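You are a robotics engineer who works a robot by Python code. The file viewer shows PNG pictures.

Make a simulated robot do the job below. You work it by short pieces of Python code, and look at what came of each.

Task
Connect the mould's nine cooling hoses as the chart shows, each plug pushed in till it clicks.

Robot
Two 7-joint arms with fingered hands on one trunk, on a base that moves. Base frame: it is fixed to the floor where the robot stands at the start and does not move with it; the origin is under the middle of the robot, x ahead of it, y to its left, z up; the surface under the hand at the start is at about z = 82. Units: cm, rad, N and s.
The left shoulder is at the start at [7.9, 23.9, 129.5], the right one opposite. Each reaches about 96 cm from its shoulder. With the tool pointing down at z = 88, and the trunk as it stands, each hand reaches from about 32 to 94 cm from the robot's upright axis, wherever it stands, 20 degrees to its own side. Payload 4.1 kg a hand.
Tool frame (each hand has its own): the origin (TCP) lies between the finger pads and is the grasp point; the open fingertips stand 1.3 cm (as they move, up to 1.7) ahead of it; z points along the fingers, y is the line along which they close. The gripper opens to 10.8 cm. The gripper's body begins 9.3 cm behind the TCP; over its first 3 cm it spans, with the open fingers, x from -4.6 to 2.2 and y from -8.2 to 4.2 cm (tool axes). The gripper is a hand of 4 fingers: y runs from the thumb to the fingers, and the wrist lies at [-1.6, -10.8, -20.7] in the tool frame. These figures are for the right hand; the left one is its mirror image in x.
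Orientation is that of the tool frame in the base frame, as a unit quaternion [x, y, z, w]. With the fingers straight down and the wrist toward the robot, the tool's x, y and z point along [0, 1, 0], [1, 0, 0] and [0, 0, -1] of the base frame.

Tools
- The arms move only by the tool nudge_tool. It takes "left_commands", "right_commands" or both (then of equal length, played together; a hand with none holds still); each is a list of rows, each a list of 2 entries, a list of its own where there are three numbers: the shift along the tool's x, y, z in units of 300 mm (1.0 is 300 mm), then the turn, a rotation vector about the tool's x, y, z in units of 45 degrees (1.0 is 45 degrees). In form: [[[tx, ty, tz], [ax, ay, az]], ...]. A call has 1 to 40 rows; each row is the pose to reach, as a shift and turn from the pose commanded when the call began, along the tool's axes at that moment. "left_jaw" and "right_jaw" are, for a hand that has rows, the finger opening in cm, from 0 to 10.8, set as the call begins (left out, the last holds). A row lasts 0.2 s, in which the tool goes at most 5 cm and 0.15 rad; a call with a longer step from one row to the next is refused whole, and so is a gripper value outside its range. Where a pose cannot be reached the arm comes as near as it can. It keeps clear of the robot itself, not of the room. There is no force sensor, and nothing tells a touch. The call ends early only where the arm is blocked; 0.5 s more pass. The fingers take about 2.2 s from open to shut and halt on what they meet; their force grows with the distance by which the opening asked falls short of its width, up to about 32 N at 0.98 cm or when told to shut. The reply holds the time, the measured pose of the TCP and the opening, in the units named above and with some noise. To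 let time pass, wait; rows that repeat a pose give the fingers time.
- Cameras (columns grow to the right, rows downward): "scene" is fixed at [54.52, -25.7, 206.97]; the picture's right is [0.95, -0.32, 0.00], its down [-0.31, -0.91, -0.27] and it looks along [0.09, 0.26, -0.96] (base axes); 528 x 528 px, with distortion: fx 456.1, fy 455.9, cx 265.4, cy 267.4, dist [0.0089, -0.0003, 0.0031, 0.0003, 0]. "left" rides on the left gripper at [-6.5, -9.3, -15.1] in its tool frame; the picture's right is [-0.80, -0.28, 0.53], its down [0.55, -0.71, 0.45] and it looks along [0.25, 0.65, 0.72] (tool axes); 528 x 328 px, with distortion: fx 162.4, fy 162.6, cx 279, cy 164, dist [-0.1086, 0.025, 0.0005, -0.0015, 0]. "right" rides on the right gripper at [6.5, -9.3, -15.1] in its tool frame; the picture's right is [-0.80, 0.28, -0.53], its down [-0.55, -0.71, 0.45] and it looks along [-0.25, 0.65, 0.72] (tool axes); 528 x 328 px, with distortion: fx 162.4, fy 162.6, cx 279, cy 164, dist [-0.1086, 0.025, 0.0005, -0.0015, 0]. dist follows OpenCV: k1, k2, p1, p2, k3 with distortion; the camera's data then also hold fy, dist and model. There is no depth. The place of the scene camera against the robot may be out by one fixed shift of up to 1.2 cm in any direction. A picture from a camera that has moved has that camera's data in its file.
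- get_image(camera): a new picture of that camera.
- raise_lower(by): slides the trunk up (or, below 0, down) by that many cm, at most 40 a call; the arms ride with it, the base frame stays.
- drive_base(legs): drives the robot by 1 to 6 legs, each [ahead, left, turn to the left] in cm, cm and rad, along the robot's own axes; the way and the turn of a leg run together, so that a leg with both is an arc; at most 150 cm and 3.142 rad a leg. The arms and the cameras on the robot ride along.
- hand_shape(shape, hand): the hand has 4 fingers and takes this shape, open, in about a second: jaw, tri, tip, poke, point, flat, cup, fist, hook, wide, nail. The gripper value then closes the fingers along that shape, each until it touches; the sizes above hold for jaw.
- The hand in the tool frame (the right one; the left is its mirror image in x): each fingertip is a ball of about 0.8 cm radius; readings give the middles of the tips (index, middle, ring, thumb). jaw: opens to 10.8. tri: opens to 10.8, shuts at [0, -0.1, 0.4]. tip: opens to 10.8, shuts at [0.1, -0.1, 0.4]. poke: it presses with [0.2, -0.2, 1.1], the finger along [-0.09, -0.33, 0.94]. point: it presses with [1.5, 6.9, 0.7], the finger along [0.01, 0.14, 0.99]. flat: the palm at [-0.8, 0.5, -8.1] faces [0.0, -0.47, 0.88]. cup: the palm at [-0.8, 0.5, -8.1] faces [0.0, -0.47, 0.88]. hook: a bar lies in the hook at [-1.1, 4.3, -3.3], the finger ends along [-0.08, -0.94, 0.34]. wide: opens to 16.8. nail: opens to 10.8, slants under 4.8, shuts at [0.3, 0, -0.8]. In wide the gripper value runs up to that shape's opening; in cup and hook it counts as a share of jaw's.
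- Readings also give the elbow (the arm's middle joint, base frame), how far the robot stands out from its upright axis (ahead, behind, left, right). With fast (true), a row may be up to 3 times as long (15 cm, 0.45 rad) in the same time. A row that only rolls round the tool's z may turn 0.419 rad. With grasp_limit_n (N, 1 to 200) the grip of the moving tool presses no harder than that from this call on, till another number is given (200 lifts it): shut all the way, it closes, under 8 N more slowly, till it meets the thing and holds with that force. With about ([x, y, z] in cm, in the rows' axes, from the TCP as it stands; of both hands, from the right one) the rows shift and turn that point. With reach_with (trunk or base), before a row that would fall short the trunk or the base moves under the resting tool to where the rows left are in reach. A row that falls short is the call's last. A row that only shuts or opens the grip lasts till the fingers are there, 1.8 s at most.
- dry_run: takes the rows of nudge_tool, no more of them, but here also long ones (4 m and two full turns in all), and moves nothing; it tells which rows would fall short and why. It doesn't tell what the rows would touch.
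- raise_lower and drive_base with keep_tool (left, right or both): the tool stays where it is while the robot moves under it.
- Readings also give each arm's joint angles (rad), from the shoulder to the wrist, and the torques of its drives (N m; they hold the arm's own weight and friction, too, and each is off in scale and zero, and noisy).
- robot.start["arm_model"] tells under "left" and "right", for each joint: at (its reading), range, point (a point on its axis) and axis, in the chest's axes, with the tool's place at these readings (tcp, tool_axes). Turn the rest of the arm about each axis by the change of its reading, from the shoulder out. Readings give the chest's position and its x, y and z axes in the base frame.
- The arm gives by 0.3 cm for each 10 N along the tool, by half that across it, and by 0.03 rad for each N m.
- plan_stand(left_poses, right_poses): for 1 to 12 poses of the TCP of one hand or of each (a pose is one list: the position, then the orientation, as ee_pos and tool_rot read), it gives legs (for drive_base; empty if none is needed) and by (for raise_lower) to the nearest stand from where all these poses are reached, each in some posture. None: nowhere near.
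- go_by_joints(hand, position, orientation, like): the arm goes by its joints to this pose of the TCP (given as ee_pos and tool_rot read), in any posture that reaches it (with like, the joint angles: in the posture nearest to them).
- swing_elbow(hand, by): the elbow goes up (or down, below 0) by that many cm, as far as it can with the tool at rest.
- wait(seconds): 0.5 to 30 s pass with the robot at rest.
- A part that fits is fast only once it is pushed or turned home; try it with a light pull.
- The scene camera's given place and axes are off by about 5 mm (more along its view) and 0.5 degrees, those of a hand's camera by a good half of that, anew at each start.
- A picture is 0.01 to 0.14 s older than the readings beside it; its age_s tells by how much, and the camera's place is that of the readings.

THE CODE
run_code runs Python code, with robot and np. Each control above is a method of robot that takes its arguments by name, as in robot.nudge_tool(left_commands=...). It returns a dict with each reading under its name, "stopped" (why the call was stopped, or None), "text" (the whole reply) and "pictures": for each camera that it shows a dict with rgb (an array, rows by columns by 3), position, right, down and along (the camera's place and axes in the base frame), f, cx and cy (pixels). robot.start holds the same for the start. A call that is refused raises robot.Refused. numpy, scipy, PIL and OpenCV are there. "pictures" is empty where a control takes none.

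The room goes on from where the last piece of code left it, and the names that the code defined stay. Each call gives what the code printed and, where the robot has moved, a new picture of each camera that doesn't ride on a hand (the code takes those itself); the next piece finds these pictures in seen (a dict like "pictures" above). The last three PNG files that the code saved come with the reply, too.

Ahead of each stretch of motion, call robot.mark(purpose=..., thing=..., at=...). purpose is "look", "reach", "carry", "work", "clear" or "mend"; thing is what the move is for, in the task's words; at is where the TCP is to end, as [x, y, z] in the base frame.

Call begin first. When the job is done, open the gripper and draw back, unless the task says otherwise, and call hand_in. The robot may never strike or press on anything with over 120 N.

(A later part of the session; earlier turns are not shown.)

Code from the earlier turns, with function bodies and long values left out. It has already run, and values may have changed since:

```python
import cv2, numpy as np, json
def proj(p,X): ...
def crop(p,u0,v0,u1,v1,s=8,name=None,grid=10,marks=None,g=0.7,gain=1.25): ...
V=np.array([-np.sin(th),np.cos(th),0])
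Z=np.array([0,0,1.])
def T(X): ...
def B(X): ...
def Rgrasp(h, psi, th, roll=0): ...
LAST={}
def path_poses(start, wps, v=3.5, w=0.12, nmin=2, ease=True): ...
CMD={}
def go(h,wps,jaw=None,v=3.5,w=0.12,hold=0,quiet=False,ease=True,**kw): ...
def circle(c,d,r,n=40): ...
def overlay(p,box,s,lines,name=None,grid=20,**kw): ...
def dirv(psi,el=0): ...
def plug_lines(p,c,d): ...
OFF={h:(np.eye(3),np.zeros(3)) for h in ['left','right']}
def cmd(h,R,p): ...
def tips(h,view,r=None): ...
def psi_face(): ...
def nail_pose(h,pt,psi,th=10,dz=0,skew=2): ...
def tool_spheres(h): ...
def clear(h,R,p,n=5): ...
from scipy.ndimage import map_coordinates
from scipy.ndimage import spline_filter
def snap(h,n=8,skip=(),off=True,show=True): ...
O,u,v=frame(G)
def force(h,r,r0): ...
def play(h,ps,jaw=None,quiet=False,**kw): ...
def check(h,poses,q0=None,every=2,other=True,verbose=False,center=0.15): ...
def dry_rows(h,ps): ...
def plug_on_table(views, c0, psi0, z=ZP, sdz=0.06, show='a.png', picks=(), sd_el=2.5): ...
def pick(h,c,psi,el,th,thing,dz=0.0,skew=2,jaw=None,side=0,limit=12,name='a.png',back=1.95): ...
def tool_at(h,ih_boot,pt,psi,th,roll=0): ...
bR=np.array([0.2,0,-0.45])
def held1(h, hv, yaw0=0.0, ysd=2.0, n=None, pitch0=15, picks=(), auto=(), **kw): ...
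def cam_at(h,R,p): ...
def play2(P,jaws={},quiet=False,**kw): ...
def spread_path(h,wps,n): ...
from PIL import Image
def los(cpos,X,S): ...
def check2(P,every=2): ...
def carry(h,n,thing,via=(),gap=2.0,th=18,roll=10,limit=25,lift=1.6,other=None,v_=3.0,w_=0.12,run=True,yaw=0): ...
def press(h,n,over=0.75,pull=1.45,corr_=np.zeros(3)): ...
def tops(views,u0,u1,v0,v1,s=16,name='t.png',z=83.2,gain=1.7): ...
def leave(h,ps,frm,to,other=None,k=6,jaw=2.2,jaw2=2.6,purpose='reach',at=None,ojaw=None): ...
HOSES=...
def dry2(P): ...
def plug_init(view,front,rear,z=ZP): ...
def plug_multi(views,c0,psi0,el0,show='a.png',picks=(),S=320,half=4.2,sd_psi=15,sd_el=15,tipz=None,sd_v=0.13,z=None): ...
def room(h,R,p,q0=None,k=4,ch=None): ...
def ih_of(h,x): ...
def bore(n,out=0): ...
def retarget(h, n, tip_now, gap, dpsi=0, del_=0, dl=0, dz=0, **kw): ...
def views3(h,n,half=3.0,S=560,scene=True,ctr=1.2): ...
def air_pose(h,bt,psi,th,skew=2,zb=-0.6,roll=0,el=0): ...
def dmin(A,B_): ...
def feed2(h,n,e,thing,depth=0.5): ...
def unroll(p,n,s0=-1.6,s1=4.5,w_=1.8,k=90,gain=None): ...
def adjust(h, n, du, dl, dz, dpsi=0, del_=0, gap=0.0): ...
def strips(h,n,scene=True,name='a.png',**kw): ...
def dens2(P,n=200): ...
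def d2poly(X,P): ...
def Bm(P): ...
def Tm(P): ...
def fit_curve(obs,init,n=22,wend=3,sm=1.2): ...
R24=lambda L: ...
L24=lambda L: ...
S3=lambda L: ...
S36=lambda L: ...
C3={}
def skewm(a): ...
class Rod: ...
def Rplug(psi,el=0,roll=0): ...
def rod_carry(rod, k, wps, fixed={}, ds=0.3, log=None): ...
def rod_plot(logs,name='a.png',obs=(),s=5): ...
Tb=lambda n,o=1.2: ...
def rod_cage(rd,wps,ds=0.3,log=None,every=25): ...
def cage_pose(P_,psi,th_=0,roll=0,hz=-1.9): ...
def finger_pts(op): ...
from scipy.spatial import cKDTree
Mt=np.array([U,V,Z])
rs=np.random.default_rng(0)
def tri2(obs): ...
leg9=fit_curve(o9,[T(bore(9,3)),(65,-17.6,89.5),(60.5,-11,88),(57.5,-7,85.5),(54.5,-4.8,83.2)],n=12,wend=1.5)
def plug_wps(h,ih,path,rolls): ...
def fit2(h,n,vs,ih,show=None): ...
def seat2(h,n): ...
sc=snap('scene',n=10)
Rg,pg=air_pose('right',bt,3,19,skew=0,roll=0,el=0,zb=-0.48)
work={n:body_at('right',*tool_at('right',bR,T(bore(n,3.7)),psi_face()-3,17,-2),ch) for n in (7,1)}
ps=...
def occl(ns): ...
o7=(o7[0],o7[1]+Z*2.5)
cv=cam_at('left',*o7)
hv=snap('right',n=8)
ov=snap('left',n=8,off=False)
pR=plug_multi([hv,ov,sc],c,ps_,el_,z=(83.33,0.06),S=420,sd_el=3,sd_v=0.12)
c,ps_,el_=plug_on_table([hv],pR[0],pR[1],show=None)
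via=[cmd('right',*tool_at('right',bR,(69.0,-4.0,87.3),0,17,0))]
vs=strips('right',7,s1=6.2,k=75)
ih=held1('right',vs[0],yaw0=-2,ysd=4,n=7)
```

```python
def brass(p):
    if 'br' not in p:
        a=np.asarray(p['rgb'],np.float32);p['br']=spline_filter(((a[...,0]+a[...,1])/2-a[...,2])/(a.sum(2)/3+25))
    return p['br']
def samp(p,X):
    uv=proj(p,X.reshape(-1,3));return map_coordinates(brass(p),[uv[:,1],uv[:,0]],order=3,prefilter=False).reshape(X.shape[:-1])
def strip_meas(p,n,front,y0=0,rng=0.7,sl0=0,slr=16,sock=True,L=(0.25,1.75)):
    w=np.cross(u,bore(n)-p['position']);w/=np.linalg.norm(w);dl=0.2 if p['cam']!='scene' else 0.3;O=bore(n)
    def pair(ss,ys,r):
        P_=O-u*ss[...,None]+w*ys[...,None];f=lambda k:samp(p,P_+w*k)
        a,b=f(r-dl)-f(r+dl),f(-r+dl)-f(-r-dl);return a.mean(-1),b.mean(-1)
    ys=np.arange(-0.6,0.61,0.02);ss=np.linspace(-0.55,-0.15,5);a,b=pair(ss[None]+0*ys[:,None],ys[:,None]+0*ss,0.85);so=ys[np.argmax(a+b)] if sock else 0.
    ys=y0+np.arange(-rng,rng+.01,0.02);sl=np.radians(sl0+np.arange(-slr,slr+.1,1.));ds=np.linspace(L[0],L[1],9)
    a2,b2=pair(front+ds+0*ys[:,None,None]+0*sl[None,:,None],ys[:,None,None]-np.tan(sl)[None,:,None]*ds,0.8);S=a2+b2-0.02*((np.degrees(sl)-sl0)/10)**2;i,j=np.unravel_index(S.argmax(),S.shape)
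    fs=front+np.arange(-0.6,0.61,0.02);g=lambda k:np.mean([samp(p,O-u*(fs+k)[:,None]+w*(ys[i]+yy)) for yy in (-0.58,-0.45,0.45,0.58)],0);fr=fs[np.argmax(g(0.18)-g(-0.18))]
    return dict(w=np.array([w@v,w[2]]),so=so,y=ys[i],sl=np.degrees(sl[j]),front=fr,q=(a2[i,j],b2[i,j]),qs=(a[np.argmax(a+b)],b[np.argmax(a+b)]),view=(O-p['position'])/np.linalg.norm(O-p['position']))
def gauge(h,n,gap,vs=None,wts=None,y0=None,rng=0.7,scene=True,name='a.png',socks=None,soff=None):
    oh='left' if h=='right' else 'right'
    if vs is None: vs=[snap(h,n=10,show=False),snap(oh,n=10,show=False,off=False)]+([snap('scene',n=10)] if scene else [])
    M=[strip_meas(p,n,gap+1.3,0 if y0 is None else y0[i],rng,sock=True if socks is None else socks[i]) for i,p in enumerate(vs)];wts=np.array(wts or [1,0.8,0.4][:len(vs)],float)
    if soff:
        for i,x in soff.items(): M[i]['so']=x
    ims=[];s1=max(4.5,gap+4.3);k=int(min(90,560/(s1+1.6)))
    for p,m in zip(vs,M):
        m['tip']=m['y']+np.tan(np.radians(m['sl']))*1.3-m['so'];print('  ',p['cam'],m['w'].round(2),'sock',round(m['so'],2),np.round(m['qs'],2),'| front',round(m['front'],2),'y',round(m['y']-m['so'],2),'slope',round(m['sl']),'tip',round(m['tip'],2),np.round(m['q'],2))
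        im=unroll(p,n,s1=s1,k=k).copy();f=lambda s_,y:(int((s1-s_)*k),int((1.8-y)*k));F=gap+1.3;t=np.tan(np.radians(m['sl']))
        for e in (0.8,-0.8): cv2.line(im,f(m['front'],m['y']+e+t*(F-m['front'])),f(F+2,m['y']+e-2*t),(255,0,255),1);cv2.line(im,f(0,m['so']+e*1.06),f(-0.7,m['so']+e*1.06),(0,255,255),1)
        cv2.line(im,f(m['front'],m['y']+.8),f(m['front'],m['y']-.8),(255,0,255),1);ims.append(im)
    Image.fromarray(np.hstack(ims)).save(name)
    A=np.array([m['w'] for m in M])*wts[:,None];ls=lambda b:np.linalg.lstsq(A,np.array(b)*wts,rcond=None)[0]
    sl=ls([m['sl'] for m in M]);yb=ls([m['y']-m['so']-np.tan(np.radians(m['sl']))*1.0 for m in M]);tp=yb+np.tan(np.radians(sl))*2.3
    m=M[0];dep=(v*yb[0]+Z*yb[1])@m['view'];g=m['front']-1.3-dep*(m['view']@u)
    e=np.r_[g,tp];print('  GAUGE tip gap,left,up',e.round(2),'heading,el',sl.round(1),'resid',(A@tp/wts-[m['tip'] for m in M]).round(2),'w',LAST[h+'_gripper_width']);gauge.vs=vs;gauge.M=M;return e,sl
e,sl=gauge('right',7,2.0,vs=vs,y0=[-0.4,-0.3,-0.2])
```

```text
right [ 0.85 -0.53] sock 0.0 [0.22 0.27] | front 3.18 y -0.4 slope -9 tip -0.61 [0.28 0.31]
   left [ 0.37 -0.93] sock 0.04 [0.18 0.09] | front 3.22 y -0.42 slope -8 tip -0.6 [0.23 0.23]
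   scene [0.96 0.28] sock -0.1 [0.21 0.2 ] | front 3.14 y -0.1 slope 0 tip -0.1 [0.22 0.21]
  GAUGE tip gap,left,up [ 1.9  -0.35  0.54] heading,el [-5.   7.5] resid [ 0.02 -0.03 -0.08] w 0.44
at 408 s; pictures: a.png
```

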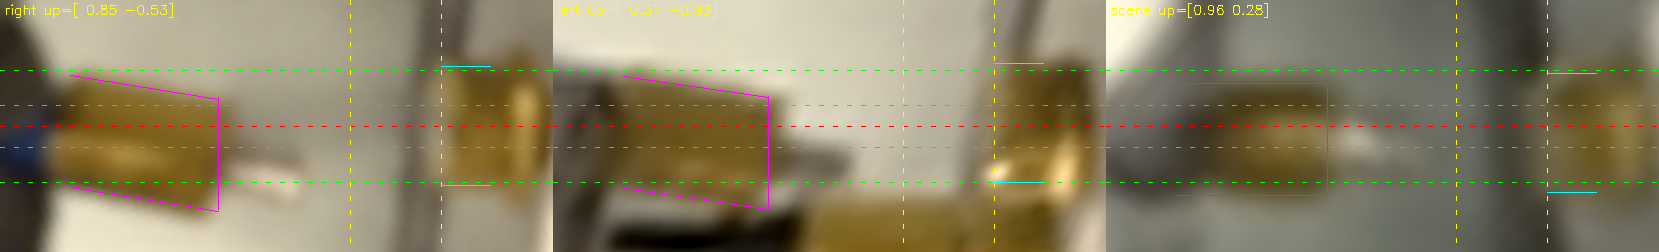

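```python
def seek(h,n,e,sl,gap=0.4,thing=None,run=True):
    W=retarget(h,n,e,gap,dpsi=-sl[0],del_=-sl[1]);pe=W[1]+OFF[h][1]+u*(gap+1.6);print('  seat clear',clear(h,W[0],pe,3),room(h,W[0],pe,k=2))
    if not run: return W
    if thing: robot.mark(purpose='carry',thing=thing,at=W[1].round(1).tolist())
    return go(h,[(W[0],W[1]-u*min(0.4,(e[0]-gap)*0.3)),W],v=0.55,w=0.06,ease=False,quiet=True)
W=seek('right',7,np.array([1.9,-0.38,0.58]),(-5.5,9),run=False)
```

```text
seat clear [(0.59, 'mcp', 'p2'), (1.32, 'mid', 'p8'), (1.62, 'dip', 'p8')] (0.47, [(0.6, ('mcp', 'p2')), (1.3, ('mid', 'p8'))])
at 408 s; pictures: none, as the robot has not moved
```

```python
r=seek('right',7,np.array([1.9,-0.38,0.58]),(-5.5,9),thing='blue hose plug for 7')
e,sl=gauge('right',7,0.4)
```

```text
seat clear [(0.59, 'mcp', 'p2'), (1.32, 'mid', 'p8'), (1.62, 'dip', 'p8')] (0.47, [(0.6, ('mcp', 'p2')), (1.3, ('mid', 'p8'))])
  off [ 0.04  0.09 -0.02] [ 3.   6.3 -2. ]
   right [ 0.83 -0.56] sock -0.02 [0.23 0.27] | front 1.78 y 0.1 slope -1 tip 0.08 [0.28 0.28]
   left [ 0.36 -0.93] sock 0.38 [0.18 0.1 ] | front 1.78 y -0.04 slope -1 tip -0.06 [0.26 0.19]
   scene [0.96 0.28] sock -0.12 [0.2  0.18] | front 1.34 y -0.16 slope 0 tip -0.16 [-0.01  0.01]
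  GAUGE tip gap,left,up [0.48 0.03 0.01] heading,el [-0.5  1. ] resid [-0.05  0.07  0.2 ] w 0.37
at 410 s; pictures: scene, a.png
```

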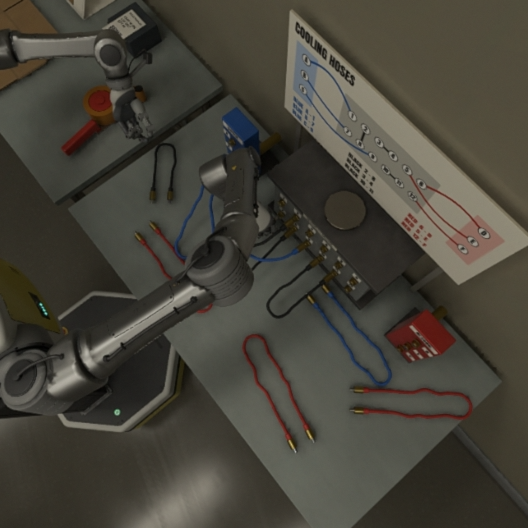

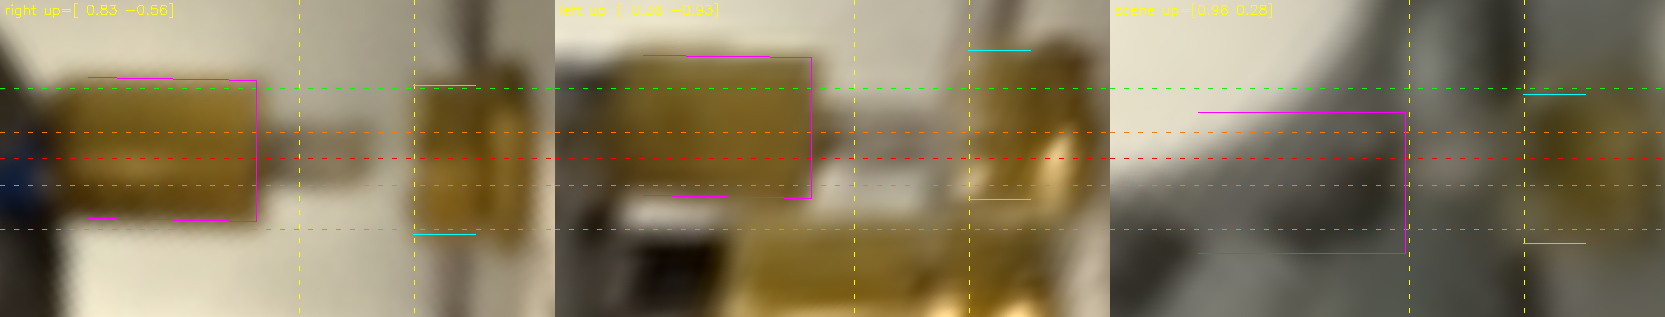

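```python
F=feed2('right',7,(0.48,0.14,0.11),'blue hose plug into 7',0.5)
e,sl=gauge('right',7,-0.4,scene=False);print(LAST['right_fingertips'])
```

```text
feed F [-0.1 -0.6  0.5] lag [-0.02 -0.15  0.13] w 0.0
  off [ 0.02  0.02 -0.  ] [1.4 0.3 2.4]
   right [ 0.83 -0.55] sock -0.02 [0.24 0.27] | front 0.66 y -0.2 slope -1 tip -0.22 [-0.    0.08]
   left [ 0.36 -0.93] sock 0.38 [0.18 0.09] | front 0.78 y -1.08 slope 7 tip -0.92 [0.01 0.08]
  GAUGE tip gap,left,up [-0.62  0.52  1.19] heading,el [ -8.3 -10.8] resid [0. 0.] w 0.0
[[0.35, 0.52, -0.82], [-0.85, -0.36, -5.59], [-2.69, -0.69, -6.58], [0.2, -0.71, -0.83]]
at 411 s; pictures: scene, a.png
```

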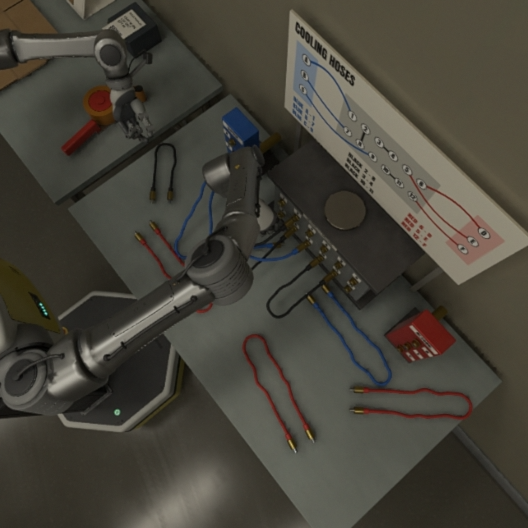

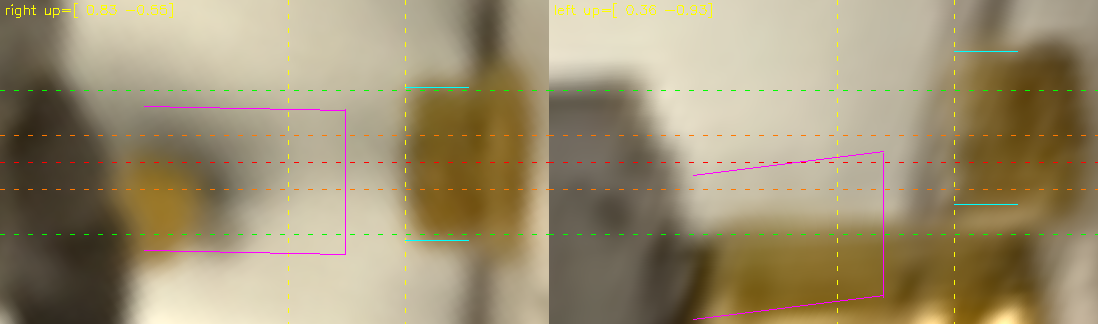

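```python
hv=snap('right',n=8,show=False);ov=snap('left',n=8,off=False,show=False);sc=snap('scene',n=8)
Image.fromarray(np.hstack([crop(hv,200,120,350,270,s=4,gain=1.8),crop(ov,310,200,460,300,s=6,gain=1.8)])).save('a.png');tops([sc],40,80,-25,20,s=16,name='b.png')
```

```text
off [ 0.02  0.02 -0.01] [2.4 0.6 1.8]
at 411 s; pictures: a.png, b.png
```

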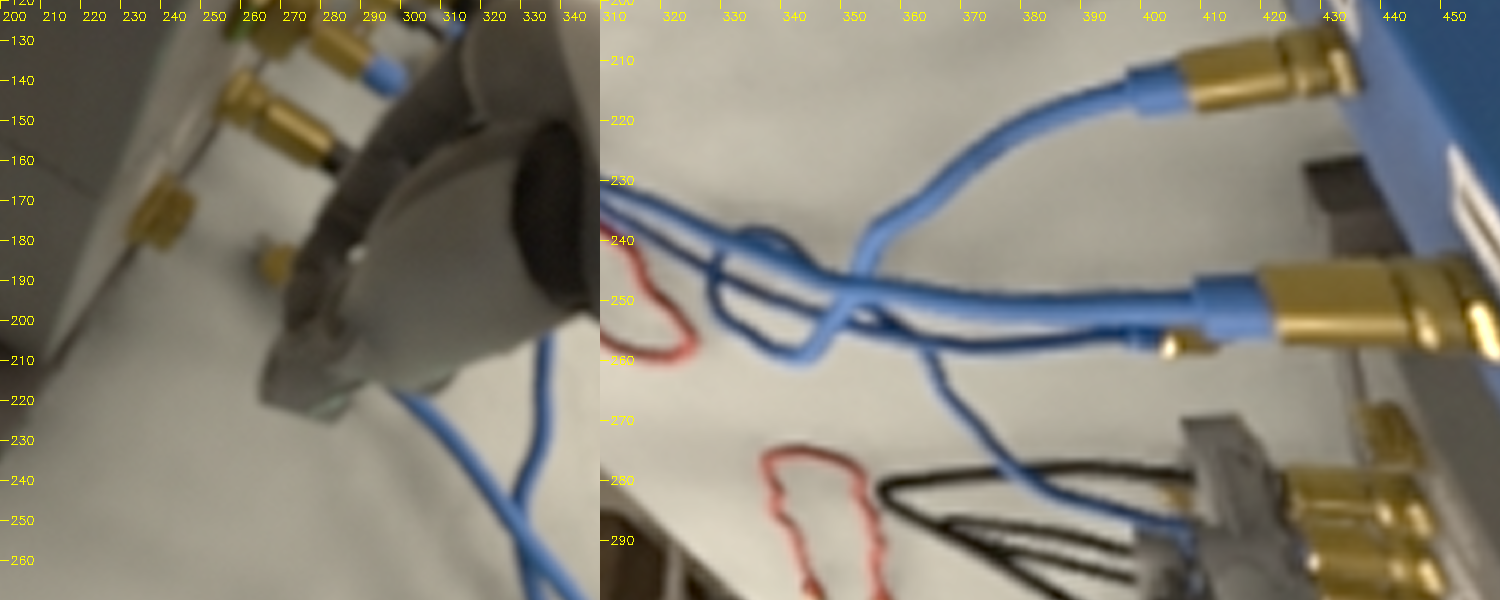

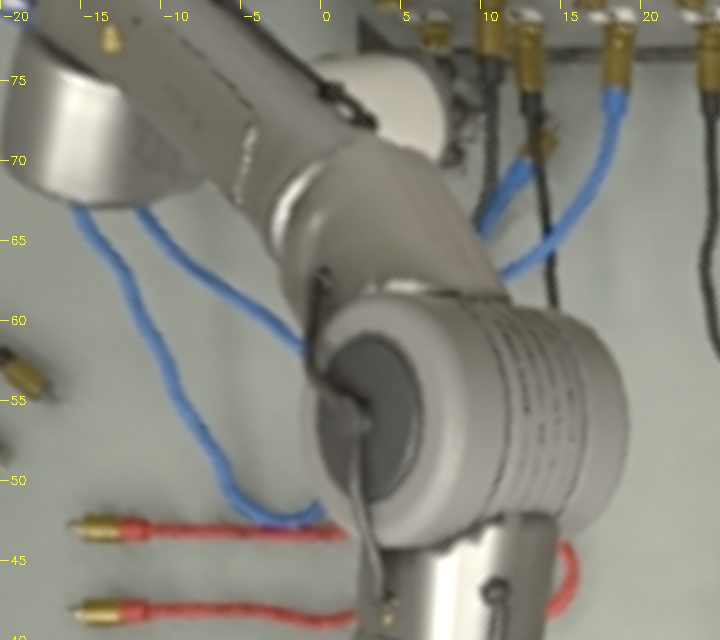

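```python
def scpx(Us,Vs,z=83.2): return proj(sc,B([Us,Vs,z]))
o=[(ov,np.array([(397,256.5),(385,257),(372,257.5),(360,256.5),(345,252.5),(330,247.5),(318,242)])),(hv,np.array([(297,218),(310,228),(322,241),(330,250),(345,268)])),(sc,np.array([scpx(69.2,-12.1),scpx(67.5,-11.0),scpx(65.7,-10.0)]))]
leg=fit_curve(o,[(69.3,-12.2,84.3),(64,-8.7,86.3),(58,-5.3,86.3),(52,-2.5,85),(48,-0.5,84)],n=12,wend=0.6,sm=2.5);print(leg.round(1).tolist())
o9=[(ov,np.array([(343,244),(352,250),(364,258),(368,267),(376,277),(385,284),(400,287)])),(hv,np.array([(296,140),(335,205),(336,228),(331,245),(332,268)]))]
leg9b=fit_curve(o9,leg9,n=12,wend=1.0,sm=2);print(leg9b.round(1).tolist())
print(tri2([(hv,(270,186)),(sc,scpx(71,-13.5)),(ov,(408,256))]))
LL=[(Bm(dens2(leg)),(255,255,0)),(Bm(dens2(leg9b)),(255,0,0))]
Image.fromarray(np.hstack([overlay(hv,(230,120,380,300),3.3334,LL,gain=1.7)[:600],overlay(ov,(310,200,460,300),6,LL,gain=1.7)])).save('a.png')
```

```text
len 24.1 cost 2.7
[[69.0, -12.4, 84.2], [67.2, -11.3, 84.6], [65.2, -10.4, 85.0], [63.3, -9.5, 85.5], [61.3, -8.6, 85.7], [59.3, -7.8, 85.7], [57.2, -7.0, 85.5], [55.3, -6.0, 85.2], [53.5, -4.9, 84.9], [51.7, -3.6, 84.5], [50.0, -2.3, 84.1], [48.2, -1.0, 83.7]]
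len 25.1 cost 9.2
[[71.8, -19.6, 89.5], [69.8, -18.6, 89.7], [67.8, -17.5, 89.8], [65.8, -16.3, 90.0], [64.0, -14.9, 90.1], [62.6, -13.3, 89.3], [61.5, -11.6, 88.3], [60.9, -9.7, 87.2], [60.5, -7.8, 86.1], [59.0, -6.2, 85.3], [57.3, -5.0, 84.5], [55.6, -3.9, 83.5]]
(array([ 71.1, -13.7,  83.5]), [[1.5, 1.4], [0.5, -0.1], [0.8, -0.1]])
at 411 s; pictures: a.png
```

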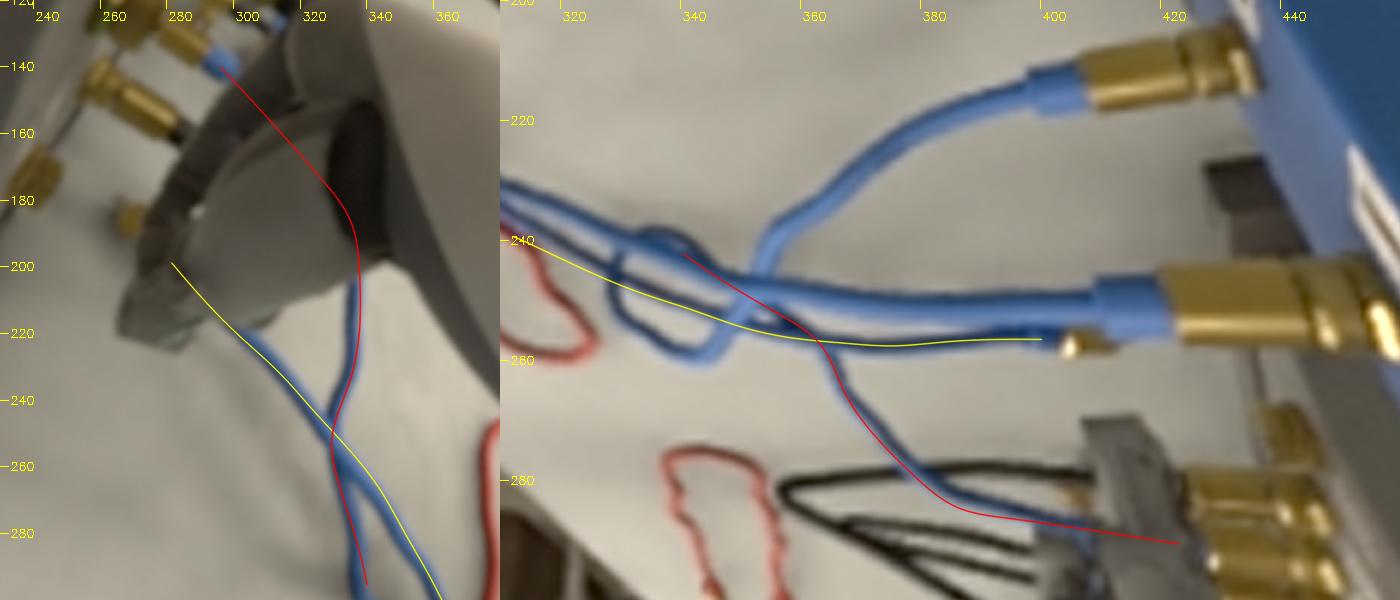

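```python
HOSES['b1']=leg9.tolist()+[(53,-4.5,83.3),(48.5,-4,85),(51,-3.5,87.5)]
Dl=dens2(leg,120);OB=np.concatenate([dens2(leg9,80),dens2(leg9b,80),dens2(C3['k2'],120)]+[dens2([Tb(n,5),Tb(n,2),Tb(n,0)],20)+o_ for n in (8,2) for o_ in ([0,.4,0],[0,0,.4],[0,0,-.4])])
t1,t2=cKDTree(OB),cKDTree(Dl);FO2=finger_pts(1.8);TSs=np.array([np.r_[c_,r_] for n_,c_,r_ in tool_spheres('right') if n_ in('wrist','cam')])
def cage_search(k,lo,hi,N=2000):
    best=None;lo,hi=np.array(lo,float),np.array(hi,float)
    for it in range(N):
        x=rs.uniform(lo,hi) if best is None or it<N/2 else np.clip(best[1]+rs.normal(size=5)*(hi-lo)*0.05,lo,hi)
        R=Mt@Rgrasp('right',*x[:3]);p=Dl[k]-R@[0.15,x[3],x[4]];A=np.concatenate([FO2-[0,0,d_,0] for d_ in (0,1,2,3.5)]);X=p+A[:,:3]@R.T;X3=p+TSs[:,:3]@R.T
        s=min((t1.query(X)[0]-A[:,3]).min()-0.4,(t2.query(X)[0]-A[:,3]).min()-0.4+0.5,(X[:,2]-A[:,3]).min()-82.5-0.3,(t1.query(X3)[0]-TSs[:,3]).min()-0.4)-0.004*abs(x[0])-0.004*abs(x[1]-10)
        if best is None or s>best[0]: best=(s,x)
    return best
for k in (6,12,18,24):
    s,x=cage_search(k,[-25,-15,-30,-0.3,-1.7],[25,25,5,0.5,-0.8]);R=Rgrasp('right',*x[:3]);p=B(Dl[k])-R@[0.15,x[3],x[4]];print(Dl[k].round(1),round(s,2),x.round(1),room('right',R,p,k=4))
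```

```text
[ 68.  -11.8  84.4] -0.18 [ 12.6  -3.3 -19.7   0.5  -0.8] (0.33, [(0.1, ('ring', 'h_k2')), (0.2, ('pip', 'h_k2')), (0.8, ('mid', 'h_k2')), (2.1, ('dip', 'h_k2'))])
[ 67.  -11.2  84.6] 0.15 [  2.3  -1.7 -19.1   0.5  -0.8] (0.26, [(0.4, ('pip', 'h_k2')), (0.9, ('mid', 'h_k2')), (1.0, ('ring', 'h_k2')), (1.5, ('w6', 'supply'))])
[ 65.9 -10.7  84.9] 0.29 [ 25.  -15.  -19.5   0.2  -0.8] (0.31, [(0.5, ('ring', 'h_k2')), (0.9, ('mid', 'h_k2')), (1.3, ('pip', 'h_k2')), (2.3, ('dip', 'h_k2'))])
[ 64.8 -10.2  85.1] -0.32 [ 25.  -15.  -16.5   0.5  -0.8] (0.32, [(0.5, ('ring', 'h_b1')), (1.4, ('mid', 'h_k2')), (1.9, ('pip', 'h_k2')), (2.1, ('wrist', 'h_b1'))])
at 411 s; pictures: none, as the robot has not moved
```

```python
def at_pt(P_,psi,th_,roll,y=0.4,z=-0.8,h='right'):
    R=Rgrasp(h,psi,th_,roll);return R,B(P_)-R@[0.15*(1 if h=='right' else -1),y,z]
S1=at_pt((66.4,-10.95,84.8),6,1,-18)
W1=[(S1[0],S1[1]-S1[0][:,2]*4+V*0.3),S1]
W2=[at_pt((66.6,-7,84.3),4,8,-8,y=0.9),at_pt((66.8,-2.3,83.85),2,12,0,y=0.9),at_pt((66.8,-3.3,83.9),-3,12,0,y=0)]
ps1=path_poses(CMD['right'],[cmd('right',*w) for w in W1],v=1.3,w=0.08);q=check('right',ps1,every=1)
ps2=path_poses(ps1[-1],[cmd('right',*w) for w in W2],v=1.3,w=0.08);q=check('right',ps2,q0=q,every=1)
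def fclear(ps,F=FO2):
    return [round(float((t1.query(Tm(p+F[:,:3]@R.T))[0]-F[:,3]).min()-0.4),1) for R,p in ps]
print(fclear(ps1),fclear(ps2));dry_rows('right',ps1+ps2)
```

```text
rows 10 margin 0.28 ik err 0.0 q end [1.65, 0.36, -2.08, 1.17, -1.69, 1.67, -0.56]
   [(0.2, ('ring', 'h_b1'), 7), (0.5, ('pip', 'h_k2'), 9), (0.7, ('mid', 'h_k2'), 8), (0.7, ('thumbIP', 'table'), 9), (0.9, ('mcp', 'p2'), 0), (0.9, ('ring', 'h_k2'), 9), (1.3, ('mcp', 'h_k2'), 1)]
rows 12 margin 0.34 ik err 0.0 q end [1.64, 0.39, -1.95, 1.22, -1.66, 1.51, -0.29]
   [(0.7, ('thumbIP', 'table'), 0), (0.9, ('pip', 'h_k2'), 0), (1.2, ('mid', 'h_k2'), 0), (1.2, ('ring', 'h_k2'), 0), (1.5, ('dip', 'table'), 9), (1.5, ('ring', 'h_b1'), 1), (1.6, ('mid', 'table'), 9)]
[0.5, 0.5, 0.3, 0.0, -0.0, 0.0, -0.1, -0.4, -0.3, -0.2] [-0.1, 0.2, 0.6, 1.0, 1.1, 1.3, 1.6, 2.1, 2.7, 2.3, 1.8, 1.6]
  dry: every row is in reach
at 411 s; pictures: scene
```

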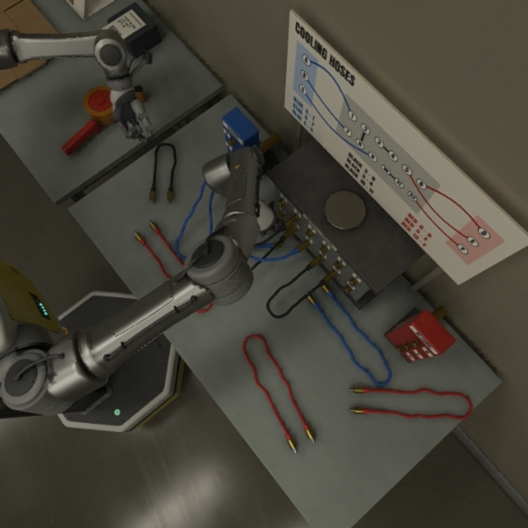

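```python
robot.mark(purpose='mend',thing='fallen blue hose plug for 7',at=S1[1].round(1).tolist())
r0=dict(LAST);r=play('right',ps1,jaw=1.8,grasp_limit_n=200);print(force('right',r,r0))
hv=snap('right',n=6,show=False);ov=snap('left',n=6,off=False,show=False)
Image.fromarray(np.hstack([overlay(hv,(220,140,340,240),6,[(Bm(Dl),(255,255,0))],gain=1.9),crop(ov,350,225,440,300,s=8,gain=1.8)])).save('a.png')
```

```text
right t 413.6 T [ 66.15 -11.01  83.89] err [-0.05 -0.15  0.01] [-0.11 -0.17 -0.07] [-3.  2. -2.] w 1.81 tips [0.15, 1.69, -0.76] [0.07, -1.72, -0.91] 
  q [1.63, 0.39, -2.02, 1.2, -1.74, 1.72, -0.55] tau [22.99, 6.62, 5.25, -3.72, -0.19, 0.72, -0.17] chest z 118.88
[-0.8 -0.7 -0.3]
  off [ 0.02 -0.16  0.08] [ 0.1  5.3 -1.3]
at 414 s; pictures: scene, a.png
```

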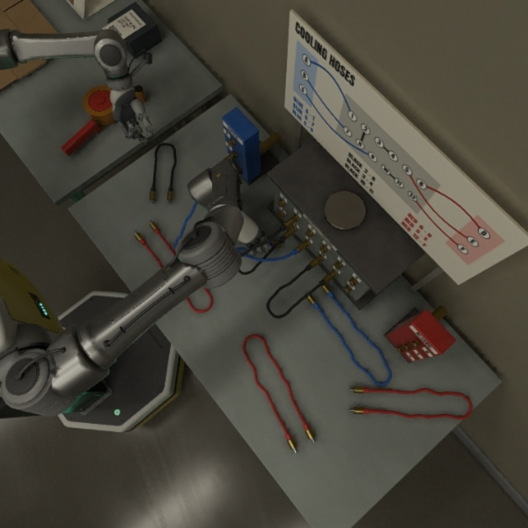

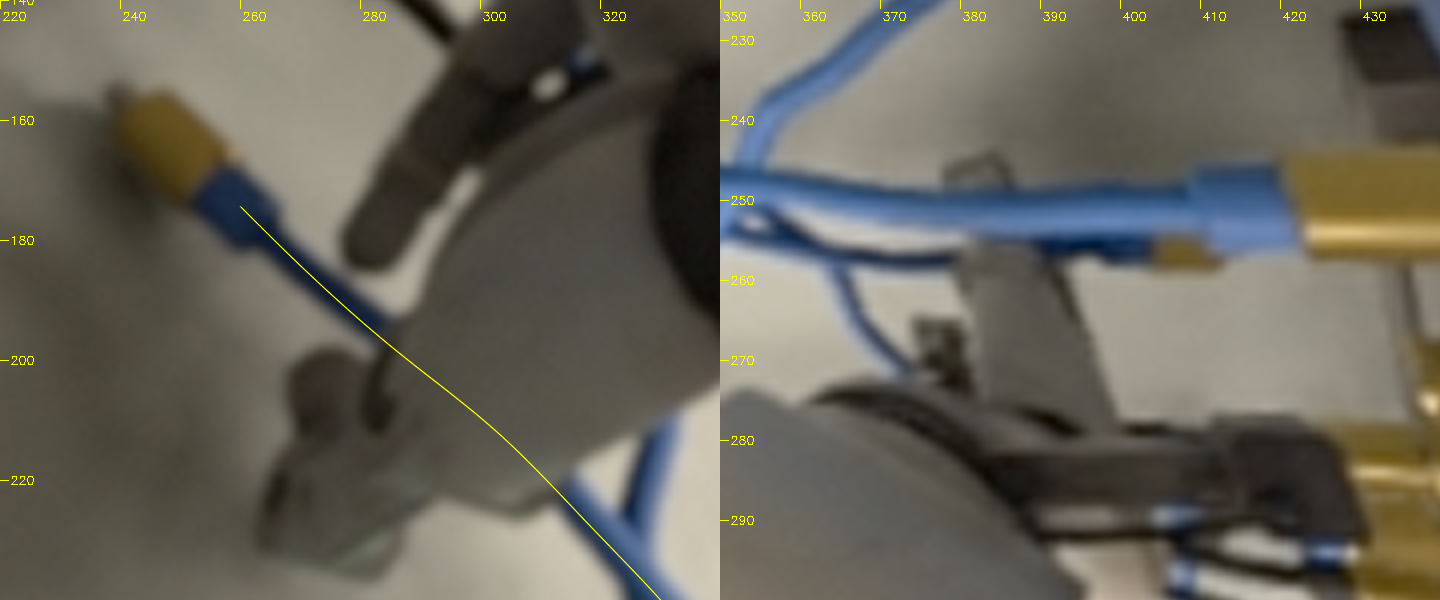

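```python
r=play('right',ps2)
hv=snap('right',n=8,show=False);ov=snap('left',n=8,off=False,show=False);sc=snap('scene',n=6)
Image.fromarray(np.hstack([crop(hv,200,130,320,230,s=6,gain=1.9),crop(ov,340,205,440,280,s=8,gain=1.8)])).save('a.png')
```

```text
right t 416.3 T [66.96 -3.32 83.1 ] err [ 0.24  0.09 -0.07] [ 0.1  -0.1   0.07] [-3. -5.  2.] w 1.79 tips [0.21, 1.77, -0.72] [0.07, -1.72, -0.91] 
  q [1.61, 0.42, -1.88, 1.24, -1.72, 1.56, -0.27] tau [22.49, 6.47, 6.56, -3.07, 0.07, 0.64, -0.18] chest z 118.88
  off [0.16 0.04 0.12] [-0.8 -3.7  0.5]
at 416 s; pictures: scene, a.png
```

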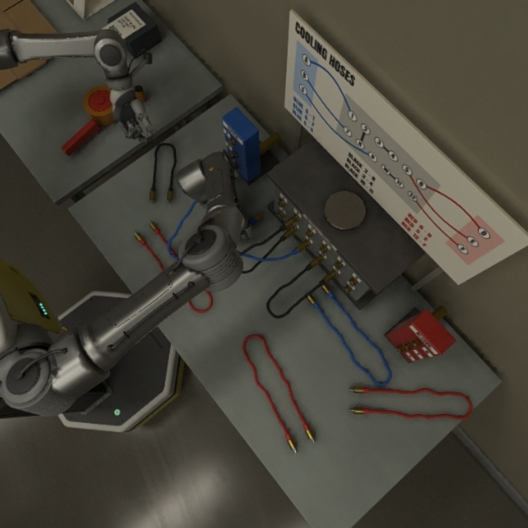

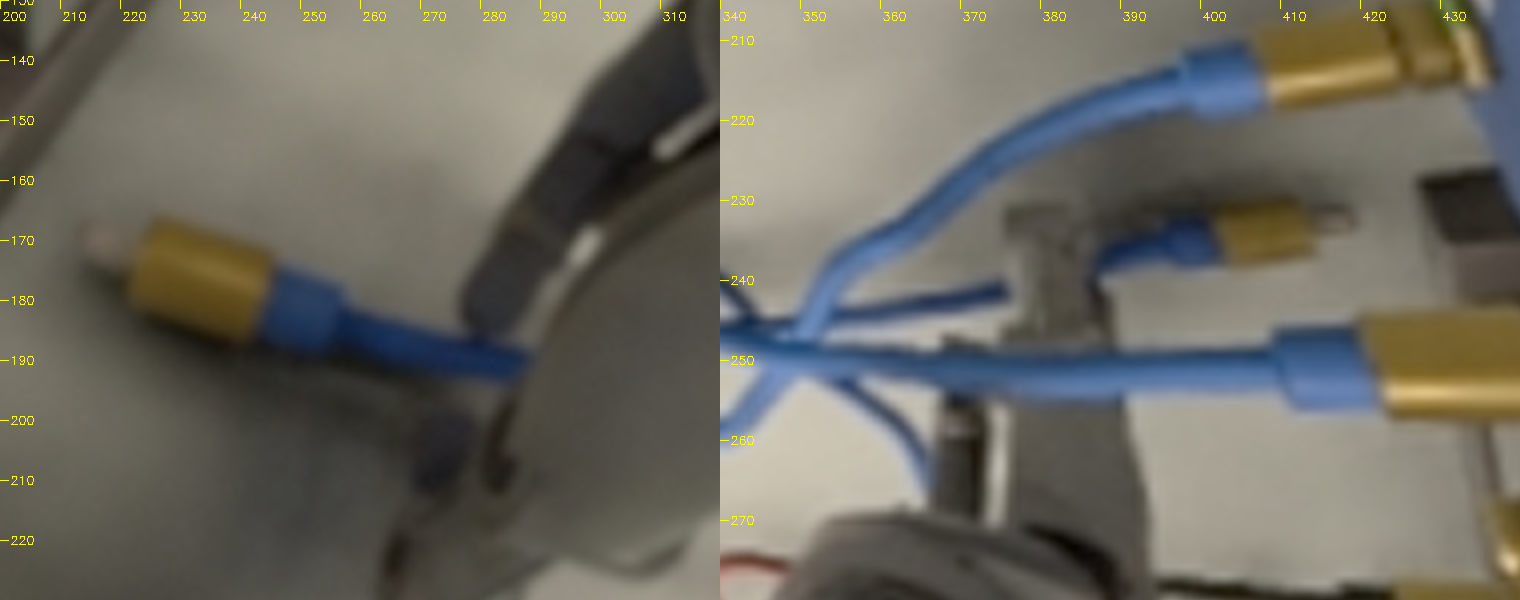

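```python
c0,p0_=plug_init(hv,(223,174),(243,180),83.4);print(T(c0),p0_)
pR=plug_multi([hv,ov],c0,p0_,-5,z=(83.35,0.08),S=420,sd_el=5,sd_v=0.12,show='b.png')
c,ps_,el_=pR
for th_ in (10,14):
    Rg,pg=nail_pose('right',c-dirv(ps_,el_)*1.95,ps_,th_,dz=-0.17,skew=1);print(th_,room('right',Rg,pg,k=3),clear('right',Rg,pg,2))
```

```text
[72.2059124  -3.27770729 83.4       ] 7.212761590610284
plug [72.07 -3.34 83.28  1.52 -2.19  0.17] [21, 22] boot [70.12 -3.39 83.36] tip z 83.19 offs [-0.03 -0.11  0.04  0.27]
10 (0.49, [(1.0, ('cam', 'supply')), (1.3, ('w6', 'supply')), (3.0, ('bracket', 'supply'))]) [(0.69, 'thumbIP', 'table'), (1.01, 'cam', 'supply')]
14 (0.51, [(2.1, ('cam', 'supply')), (2.4, ('w6', 'supply')), (4.1, ('bracket', 'supply'))]) [(0.68, 'thumbIP', 'table'), (1.14, 'dip', 'table')]
at 416 s; pictures: b.png
```

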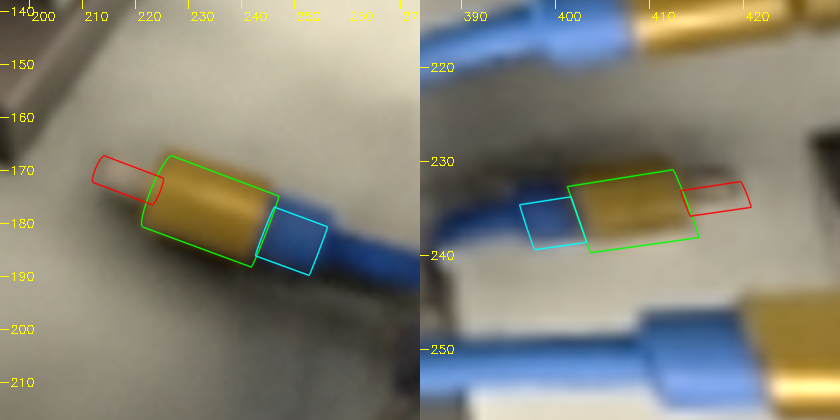

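```python
c,ps_,el_=plug_on_table([hv],c,4,z=83.34,show=None)
Rg,pg=nail_pose('right',c-dirv(ps_,0)*1.97,ps_,13,dz=-0.2,skew=1);print(T(pg),room('right',Rg,pg,k=3))
def pinch(h,Rg,pg,c,d,thing,pre,jaw=None,limit=12,purpose='reach',v_=1.2):
    robot.mark(purpose=purpose,thing=thing,at=pg.round(1).tolist());r0=dict(LAST)
    r=go(h,[cmd(h,Rg,pre),cmd(h,Rg,pg)],v=v_,jaw=jaw,quiet=True);print('down F',force(h,r,r0),r[h+'_fingertips'][0],r[h+'_fingertips'][3])
    a=snap(h,n=6,off=False,show=False);er=a['tool'][1]-pg;print('true-aim',T(er).round(2));tp=tips(h,a);R_,p_=CMD[h]
    low=Z*(-er[2] if er[2]>0.07 and force(h,r,r0)[2]>-1.8 else 0)
    r=play(h,[(R_,p_+low)],jaw=0,grasp_limit_n=limit,quiet=True);print('shut w',r[h+'_gripper_width'],r[h+'_fingertips'][0],r[h+'_fingertips'][3],'F',force(h,r,r0))
    b=snap(h,n=6,off=False,show=False);box=(255,160,325,230) if h=='left' else (233,160,303,230)
    Image.fromarray(np.hstack([overlay(a,box,6,plug_lines(a,c,d)+[(circle(x,x-a['position'],0.7),(255,0,255)) for x in tp],gain=2.4,g=0.8),crop(b,*box,s=6,gain=2.4,g=0.8)])).save('a.png');return b
b=pinch('right',Rg,pg,c,dirv(ps_,0),'blue hose plug for 7',pg+Z*0.45-dirv(ps_)*0.3,jaw=2.3,purpose='mend',v_=1.0)
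```

```text
plug [ 7.223e+01 -3.470e+00  8.333e+01  5.220e+00 -9.500e-01 -1.000e-02] [40]
[70.34371378 -3.71148684 82.66479132] (0.53, [(2.4, ('cam', 'supply')), (2.7, ('w6', 'supply')), (4.2, ('mcp', 's7'))])
down F [0.6 0.3 0.2] [0.18, 1.96, -0.73] [0.02, -1.94, -0.9]
true-aim [-0.08 -0.08 -0.14]
shut w 0.9 [0.34, 1.19, -0.78] [0.21, -1.23, -0.88] F [1.2 0.8 0.2]
at 419 s; pictures: scene, a.png
```

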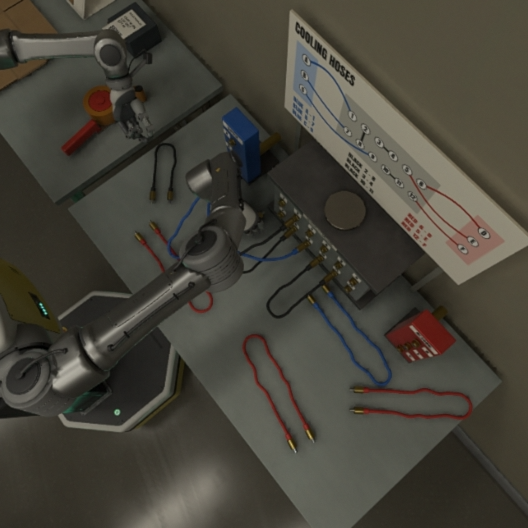

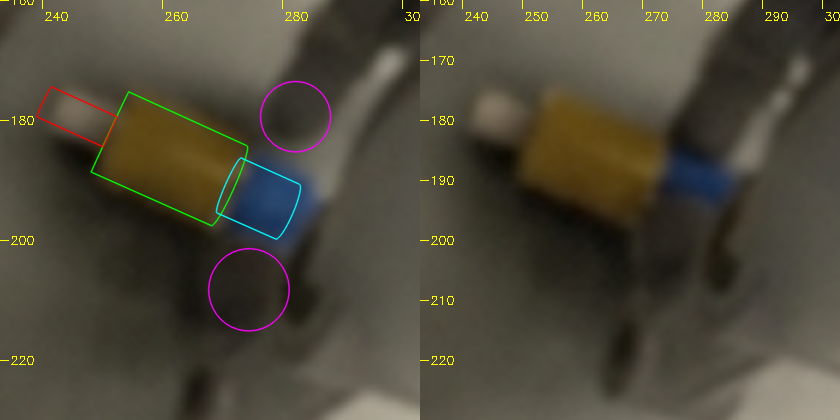

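```python
def carry2(h,n,thing,via=(),gap=1.6,th=10,roll=-2,yaw=0,limit=20,lift=1.6,other=None,v_=2.2,w_=0.1,run=True,bz=-0.7,pitch=None):
    R_,p_=CMD[h];sx=1 if h=='right' else -1
    Rn,pn=tool_at(h,np.array([0.15*sx,0,bz]),T(bore(n,gap+4.4)),psi_face()+yaw,th,roll*sx)
    ps=[(R_,p_+Z*0.4)]+path_poses((R_,p_+Z*0.4),[(R_,p_+Z*lift)]+list(via)+[cmd(h,Rn,pn)],v=v_,w=w_);oh='left' if h=='right' else 'right'
    P={h:ps}
    if other is not None: P[oh]=spread_path(oh,other,len(ps))
    if not run:
        if other is None: check(h,ps);dry_rows(h,ps)
        else: check2(P);dry2(P)
        return ps
    robot.mark(purpose='carry',thing=thing,at=pn.round(1).tolist())
    r=play2(P,jaws={h:0},grasp_limit_n=limit,quiet=True);print('w',r[h+'_gripper_width'],r[h+'_fingertips'][0],r[h+'_fingertips'][3]);return r
via=[cmd('right',*tool_at('right',bR,(69.0,-4.8,87.5),2,12,0))]
carry2('right',7,'',via=via,th=10,yaw=1,run=False);r=carry2('right',7,'blue hose plug for 7',via=via,th=10,yaw=1,v_=1.8)
e,sl=gauge('right',7,1.6,scene=False,y0=[0,0.38])
```

```text
rows 8 margin 0.46 ik err 0.0 q end [1.69, 0.55, -1.92, 1.29, -1.7, 1.55, -0.47]
   [(0.7, ('mcp', 'h_k2'), 7), (0.9, ('thumbIP', 'table'), 0), (1.4, ('dip', 'table'), 0), (1.5, ('mid', 'table'), 0), (1.5, ('ring', 'table'), 0), (1.8, ('wrist', 'h_k2'), 7), (1.9, ('mid', 'h_k2'), 7)]
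  dry: every row is in reach
w 0.85 [0.25, 1.05, -0.77] [0.21, -1.23, -0.88]
  off [ 0.04 -0.06  0.01] [ 0.2 -2.3 -0.4]
   right [ 0.83 -0.56] sock 0.02 [0.18 0.24] | front 3.08 y 0.06 slope 1 tip 0.08 [0.27 0.3 ]
   left [ 0.36 -0.93] sock 0.38 [0.18 0.09] | front 3.16 y 0.12 slope 3 tip 0.19 [0.25 0.29]
  GAUGE tip gap,left,up [ 1.77 -0.05 -0.22] heading,el [-1.3 -3.7] resid [0. 0.] w 0.85
at 422 s; pictures: scene, a.png
```

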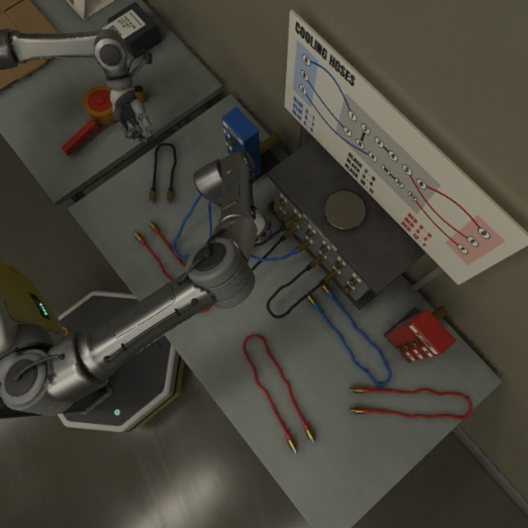

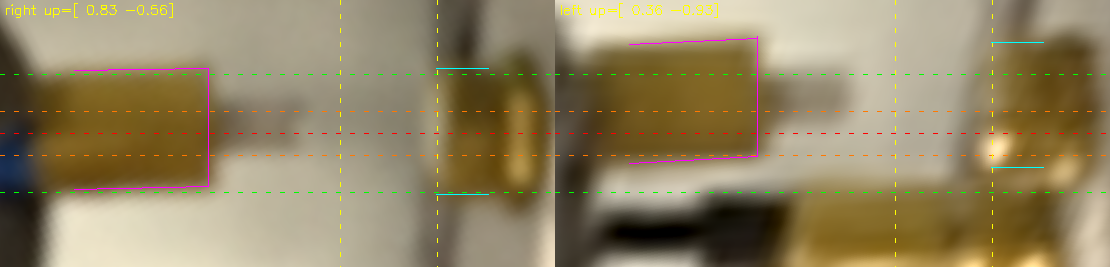

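```python
r=seek('right',7,np.array([1.77,-0.02,-0.15]),(-0.5,-2.5),thing='blue hose plug for 7')
e,sl=gauge('right',7,0.4,scene=False,y0=[0,0.38])
```

```text
seat clear [(0.69, 'mcp', 'p2'), (0.89, 'mid', 'p8'), (1.3, 'dip', 'p8')] (0.48, [(0.7, ('mcp', 'p2')), (0.9, ('mid', 'p8'))])
  off [ 0.06 -0.05  0.02] [ 0.3  2.1 -2.6]
   right [ 0.83 -0.55] sock -0.02 [0.2  0.26] | front 1.68 y 0.08 slope 1 tip 0.1 [0.3  0.32]
   left [ 0.37 -0.93] sock 0.22 [0.16 0.07] | front 1.66 y 0.04 slope 4 tip 0.13 [0.26 0.25]
  GAUGE tip gap,left,up [ 0.39  0.04 -0.12] heading,el [-2.2 -5.2] resid [0. 0.] w 0.85
at 423 s; pictures: scene, a.png
```

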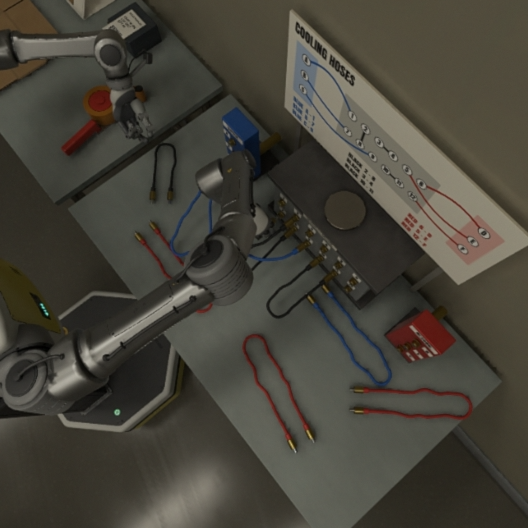

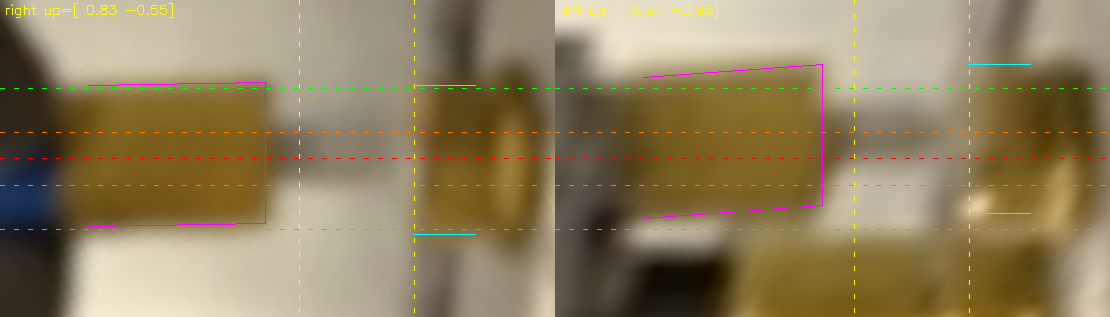

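```python
def finish2(h,n,e,thing,over=0.65,pull=1.3,y0=None,scene=False,**kw):
    F=feed2(h,n,e,thing,0.5);g,sl=gauge(h,n,-0.35,scene=scene,y0=y0,rng=0.35,**kw)
    if F[0]>6.5 or g[0]>-0.2: print('HALT: not sure it entered');return False
    ok=press(h,n,over=over,pull=pull);seat2(h,n);return ok
ok=finish2('right',7,(0.39,0.08,-0.06),'blue hose plug into 7',y0=[0,0.25])
```

```text
feed F [ 4.   0.3 -1.4] lag [-0.22 -0.06 -0.07] w 0.84
  off [-0.13  0.02  0.05] [-1.7  1.8 -0.7]
   right [ 0.83 -0.55] sock 0.0 [0.2  0.27] | front 0.99 y -0.03 slope 1 tip -0.01 [0.3  0.32]
   left [ 0.36 -0.93] sock 0.4 [0.16 0.11] | front 1.01 y -0.04 slope 2 tip 0.01 [0.28 0.11]
  GAUGE tip gap,left,up [-0.31 -0.02 -0.01] heading,el [-0.3 -2.3] resid [0. 0.] w 0.84
press F [17.3 -0.5 -0.4] lag [-0.67  0.01 -0.08] short of seat 0.02 w 0.81
pull F [-11.5   0.1  -0.7] lag [ 0.26 -0.11 -0.09] gave 0.38 w 0.74
LATCHED
[0.25, 1.05, -0.77] [0.21, -1.23, -0.88]
at 427 s; pictures: scene, a.png
```

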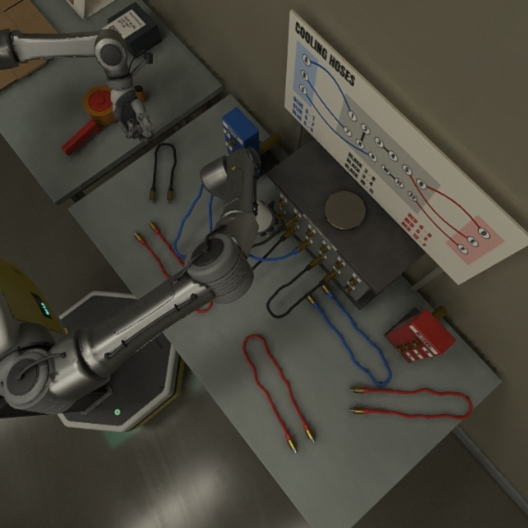

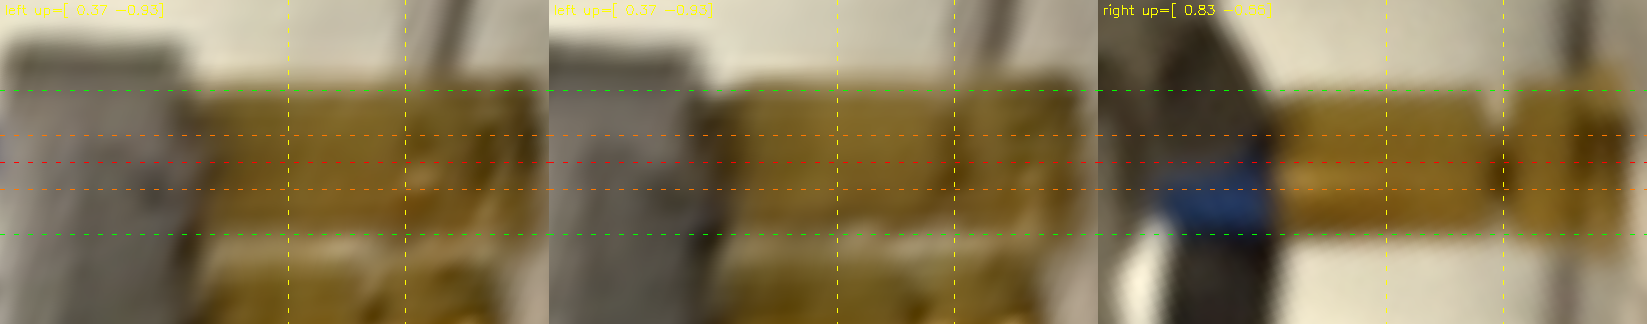

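```python
def Rpl(psi,el,roll=0): return Rplug(psi,el,roll)
PAR=((0.05,0.5,11),(0.1,0.7,11),(0.2,0.6,11))
lift=[((66.5,-35,85),88,3,0),((60,-40,93),88,20,0),((55,-43,108),88,50,0),((53,-43,125),88,72,0),((54,-42,140),88,84,0),((52,-40,147),88,86,0)]
logs=[];HANG=[]
for P_,mu,EI in PAR:
    rd=Rod(np.array([70.5,-32.3]),88,L=56,EI=EI,P=P_,mu=mu);log=[rd.nodes()];rd.obs=[(dens2(C3['k3'],20),0.4)]
    o=rod_carry(rd,0,lift,log=log);rd.obs=[]
    for i in range(100): rd.step({0:o[0]})
    print(P_,o[1],o[2],[np.round(a,0).tolist() for a in rd.plug(1)],'apex',rd.nodes()[12].round(0));logs.append(log[::2]+[rd.nodes()]);HANG.append(rd)
rod_plot(logs,obs=[C3['k2'],C3['k3']],s=5)
```

```text
0.05 [0.1 0.6 0.7] [ 0.  -0.1 -0. ] [[58.0, -41.0, 91.0], -1.0, -78.0] apex [ 45. -40. 118.]
0.1 [0.1 0.6 0.8] [ 0.  -0.1 -0. ] [[55.0, -41.0, 90.0], -1.0, -84.0] apex [ 46. -40. 118.]
0.2 [0.1 0.5 0.8] [ 0.  -0.1 -0. ] [[54.0, -40.0, 89.0], -1.0, -88.0] apex [ 47. -40. 118.]
at 427 s; pictures: a.png
```

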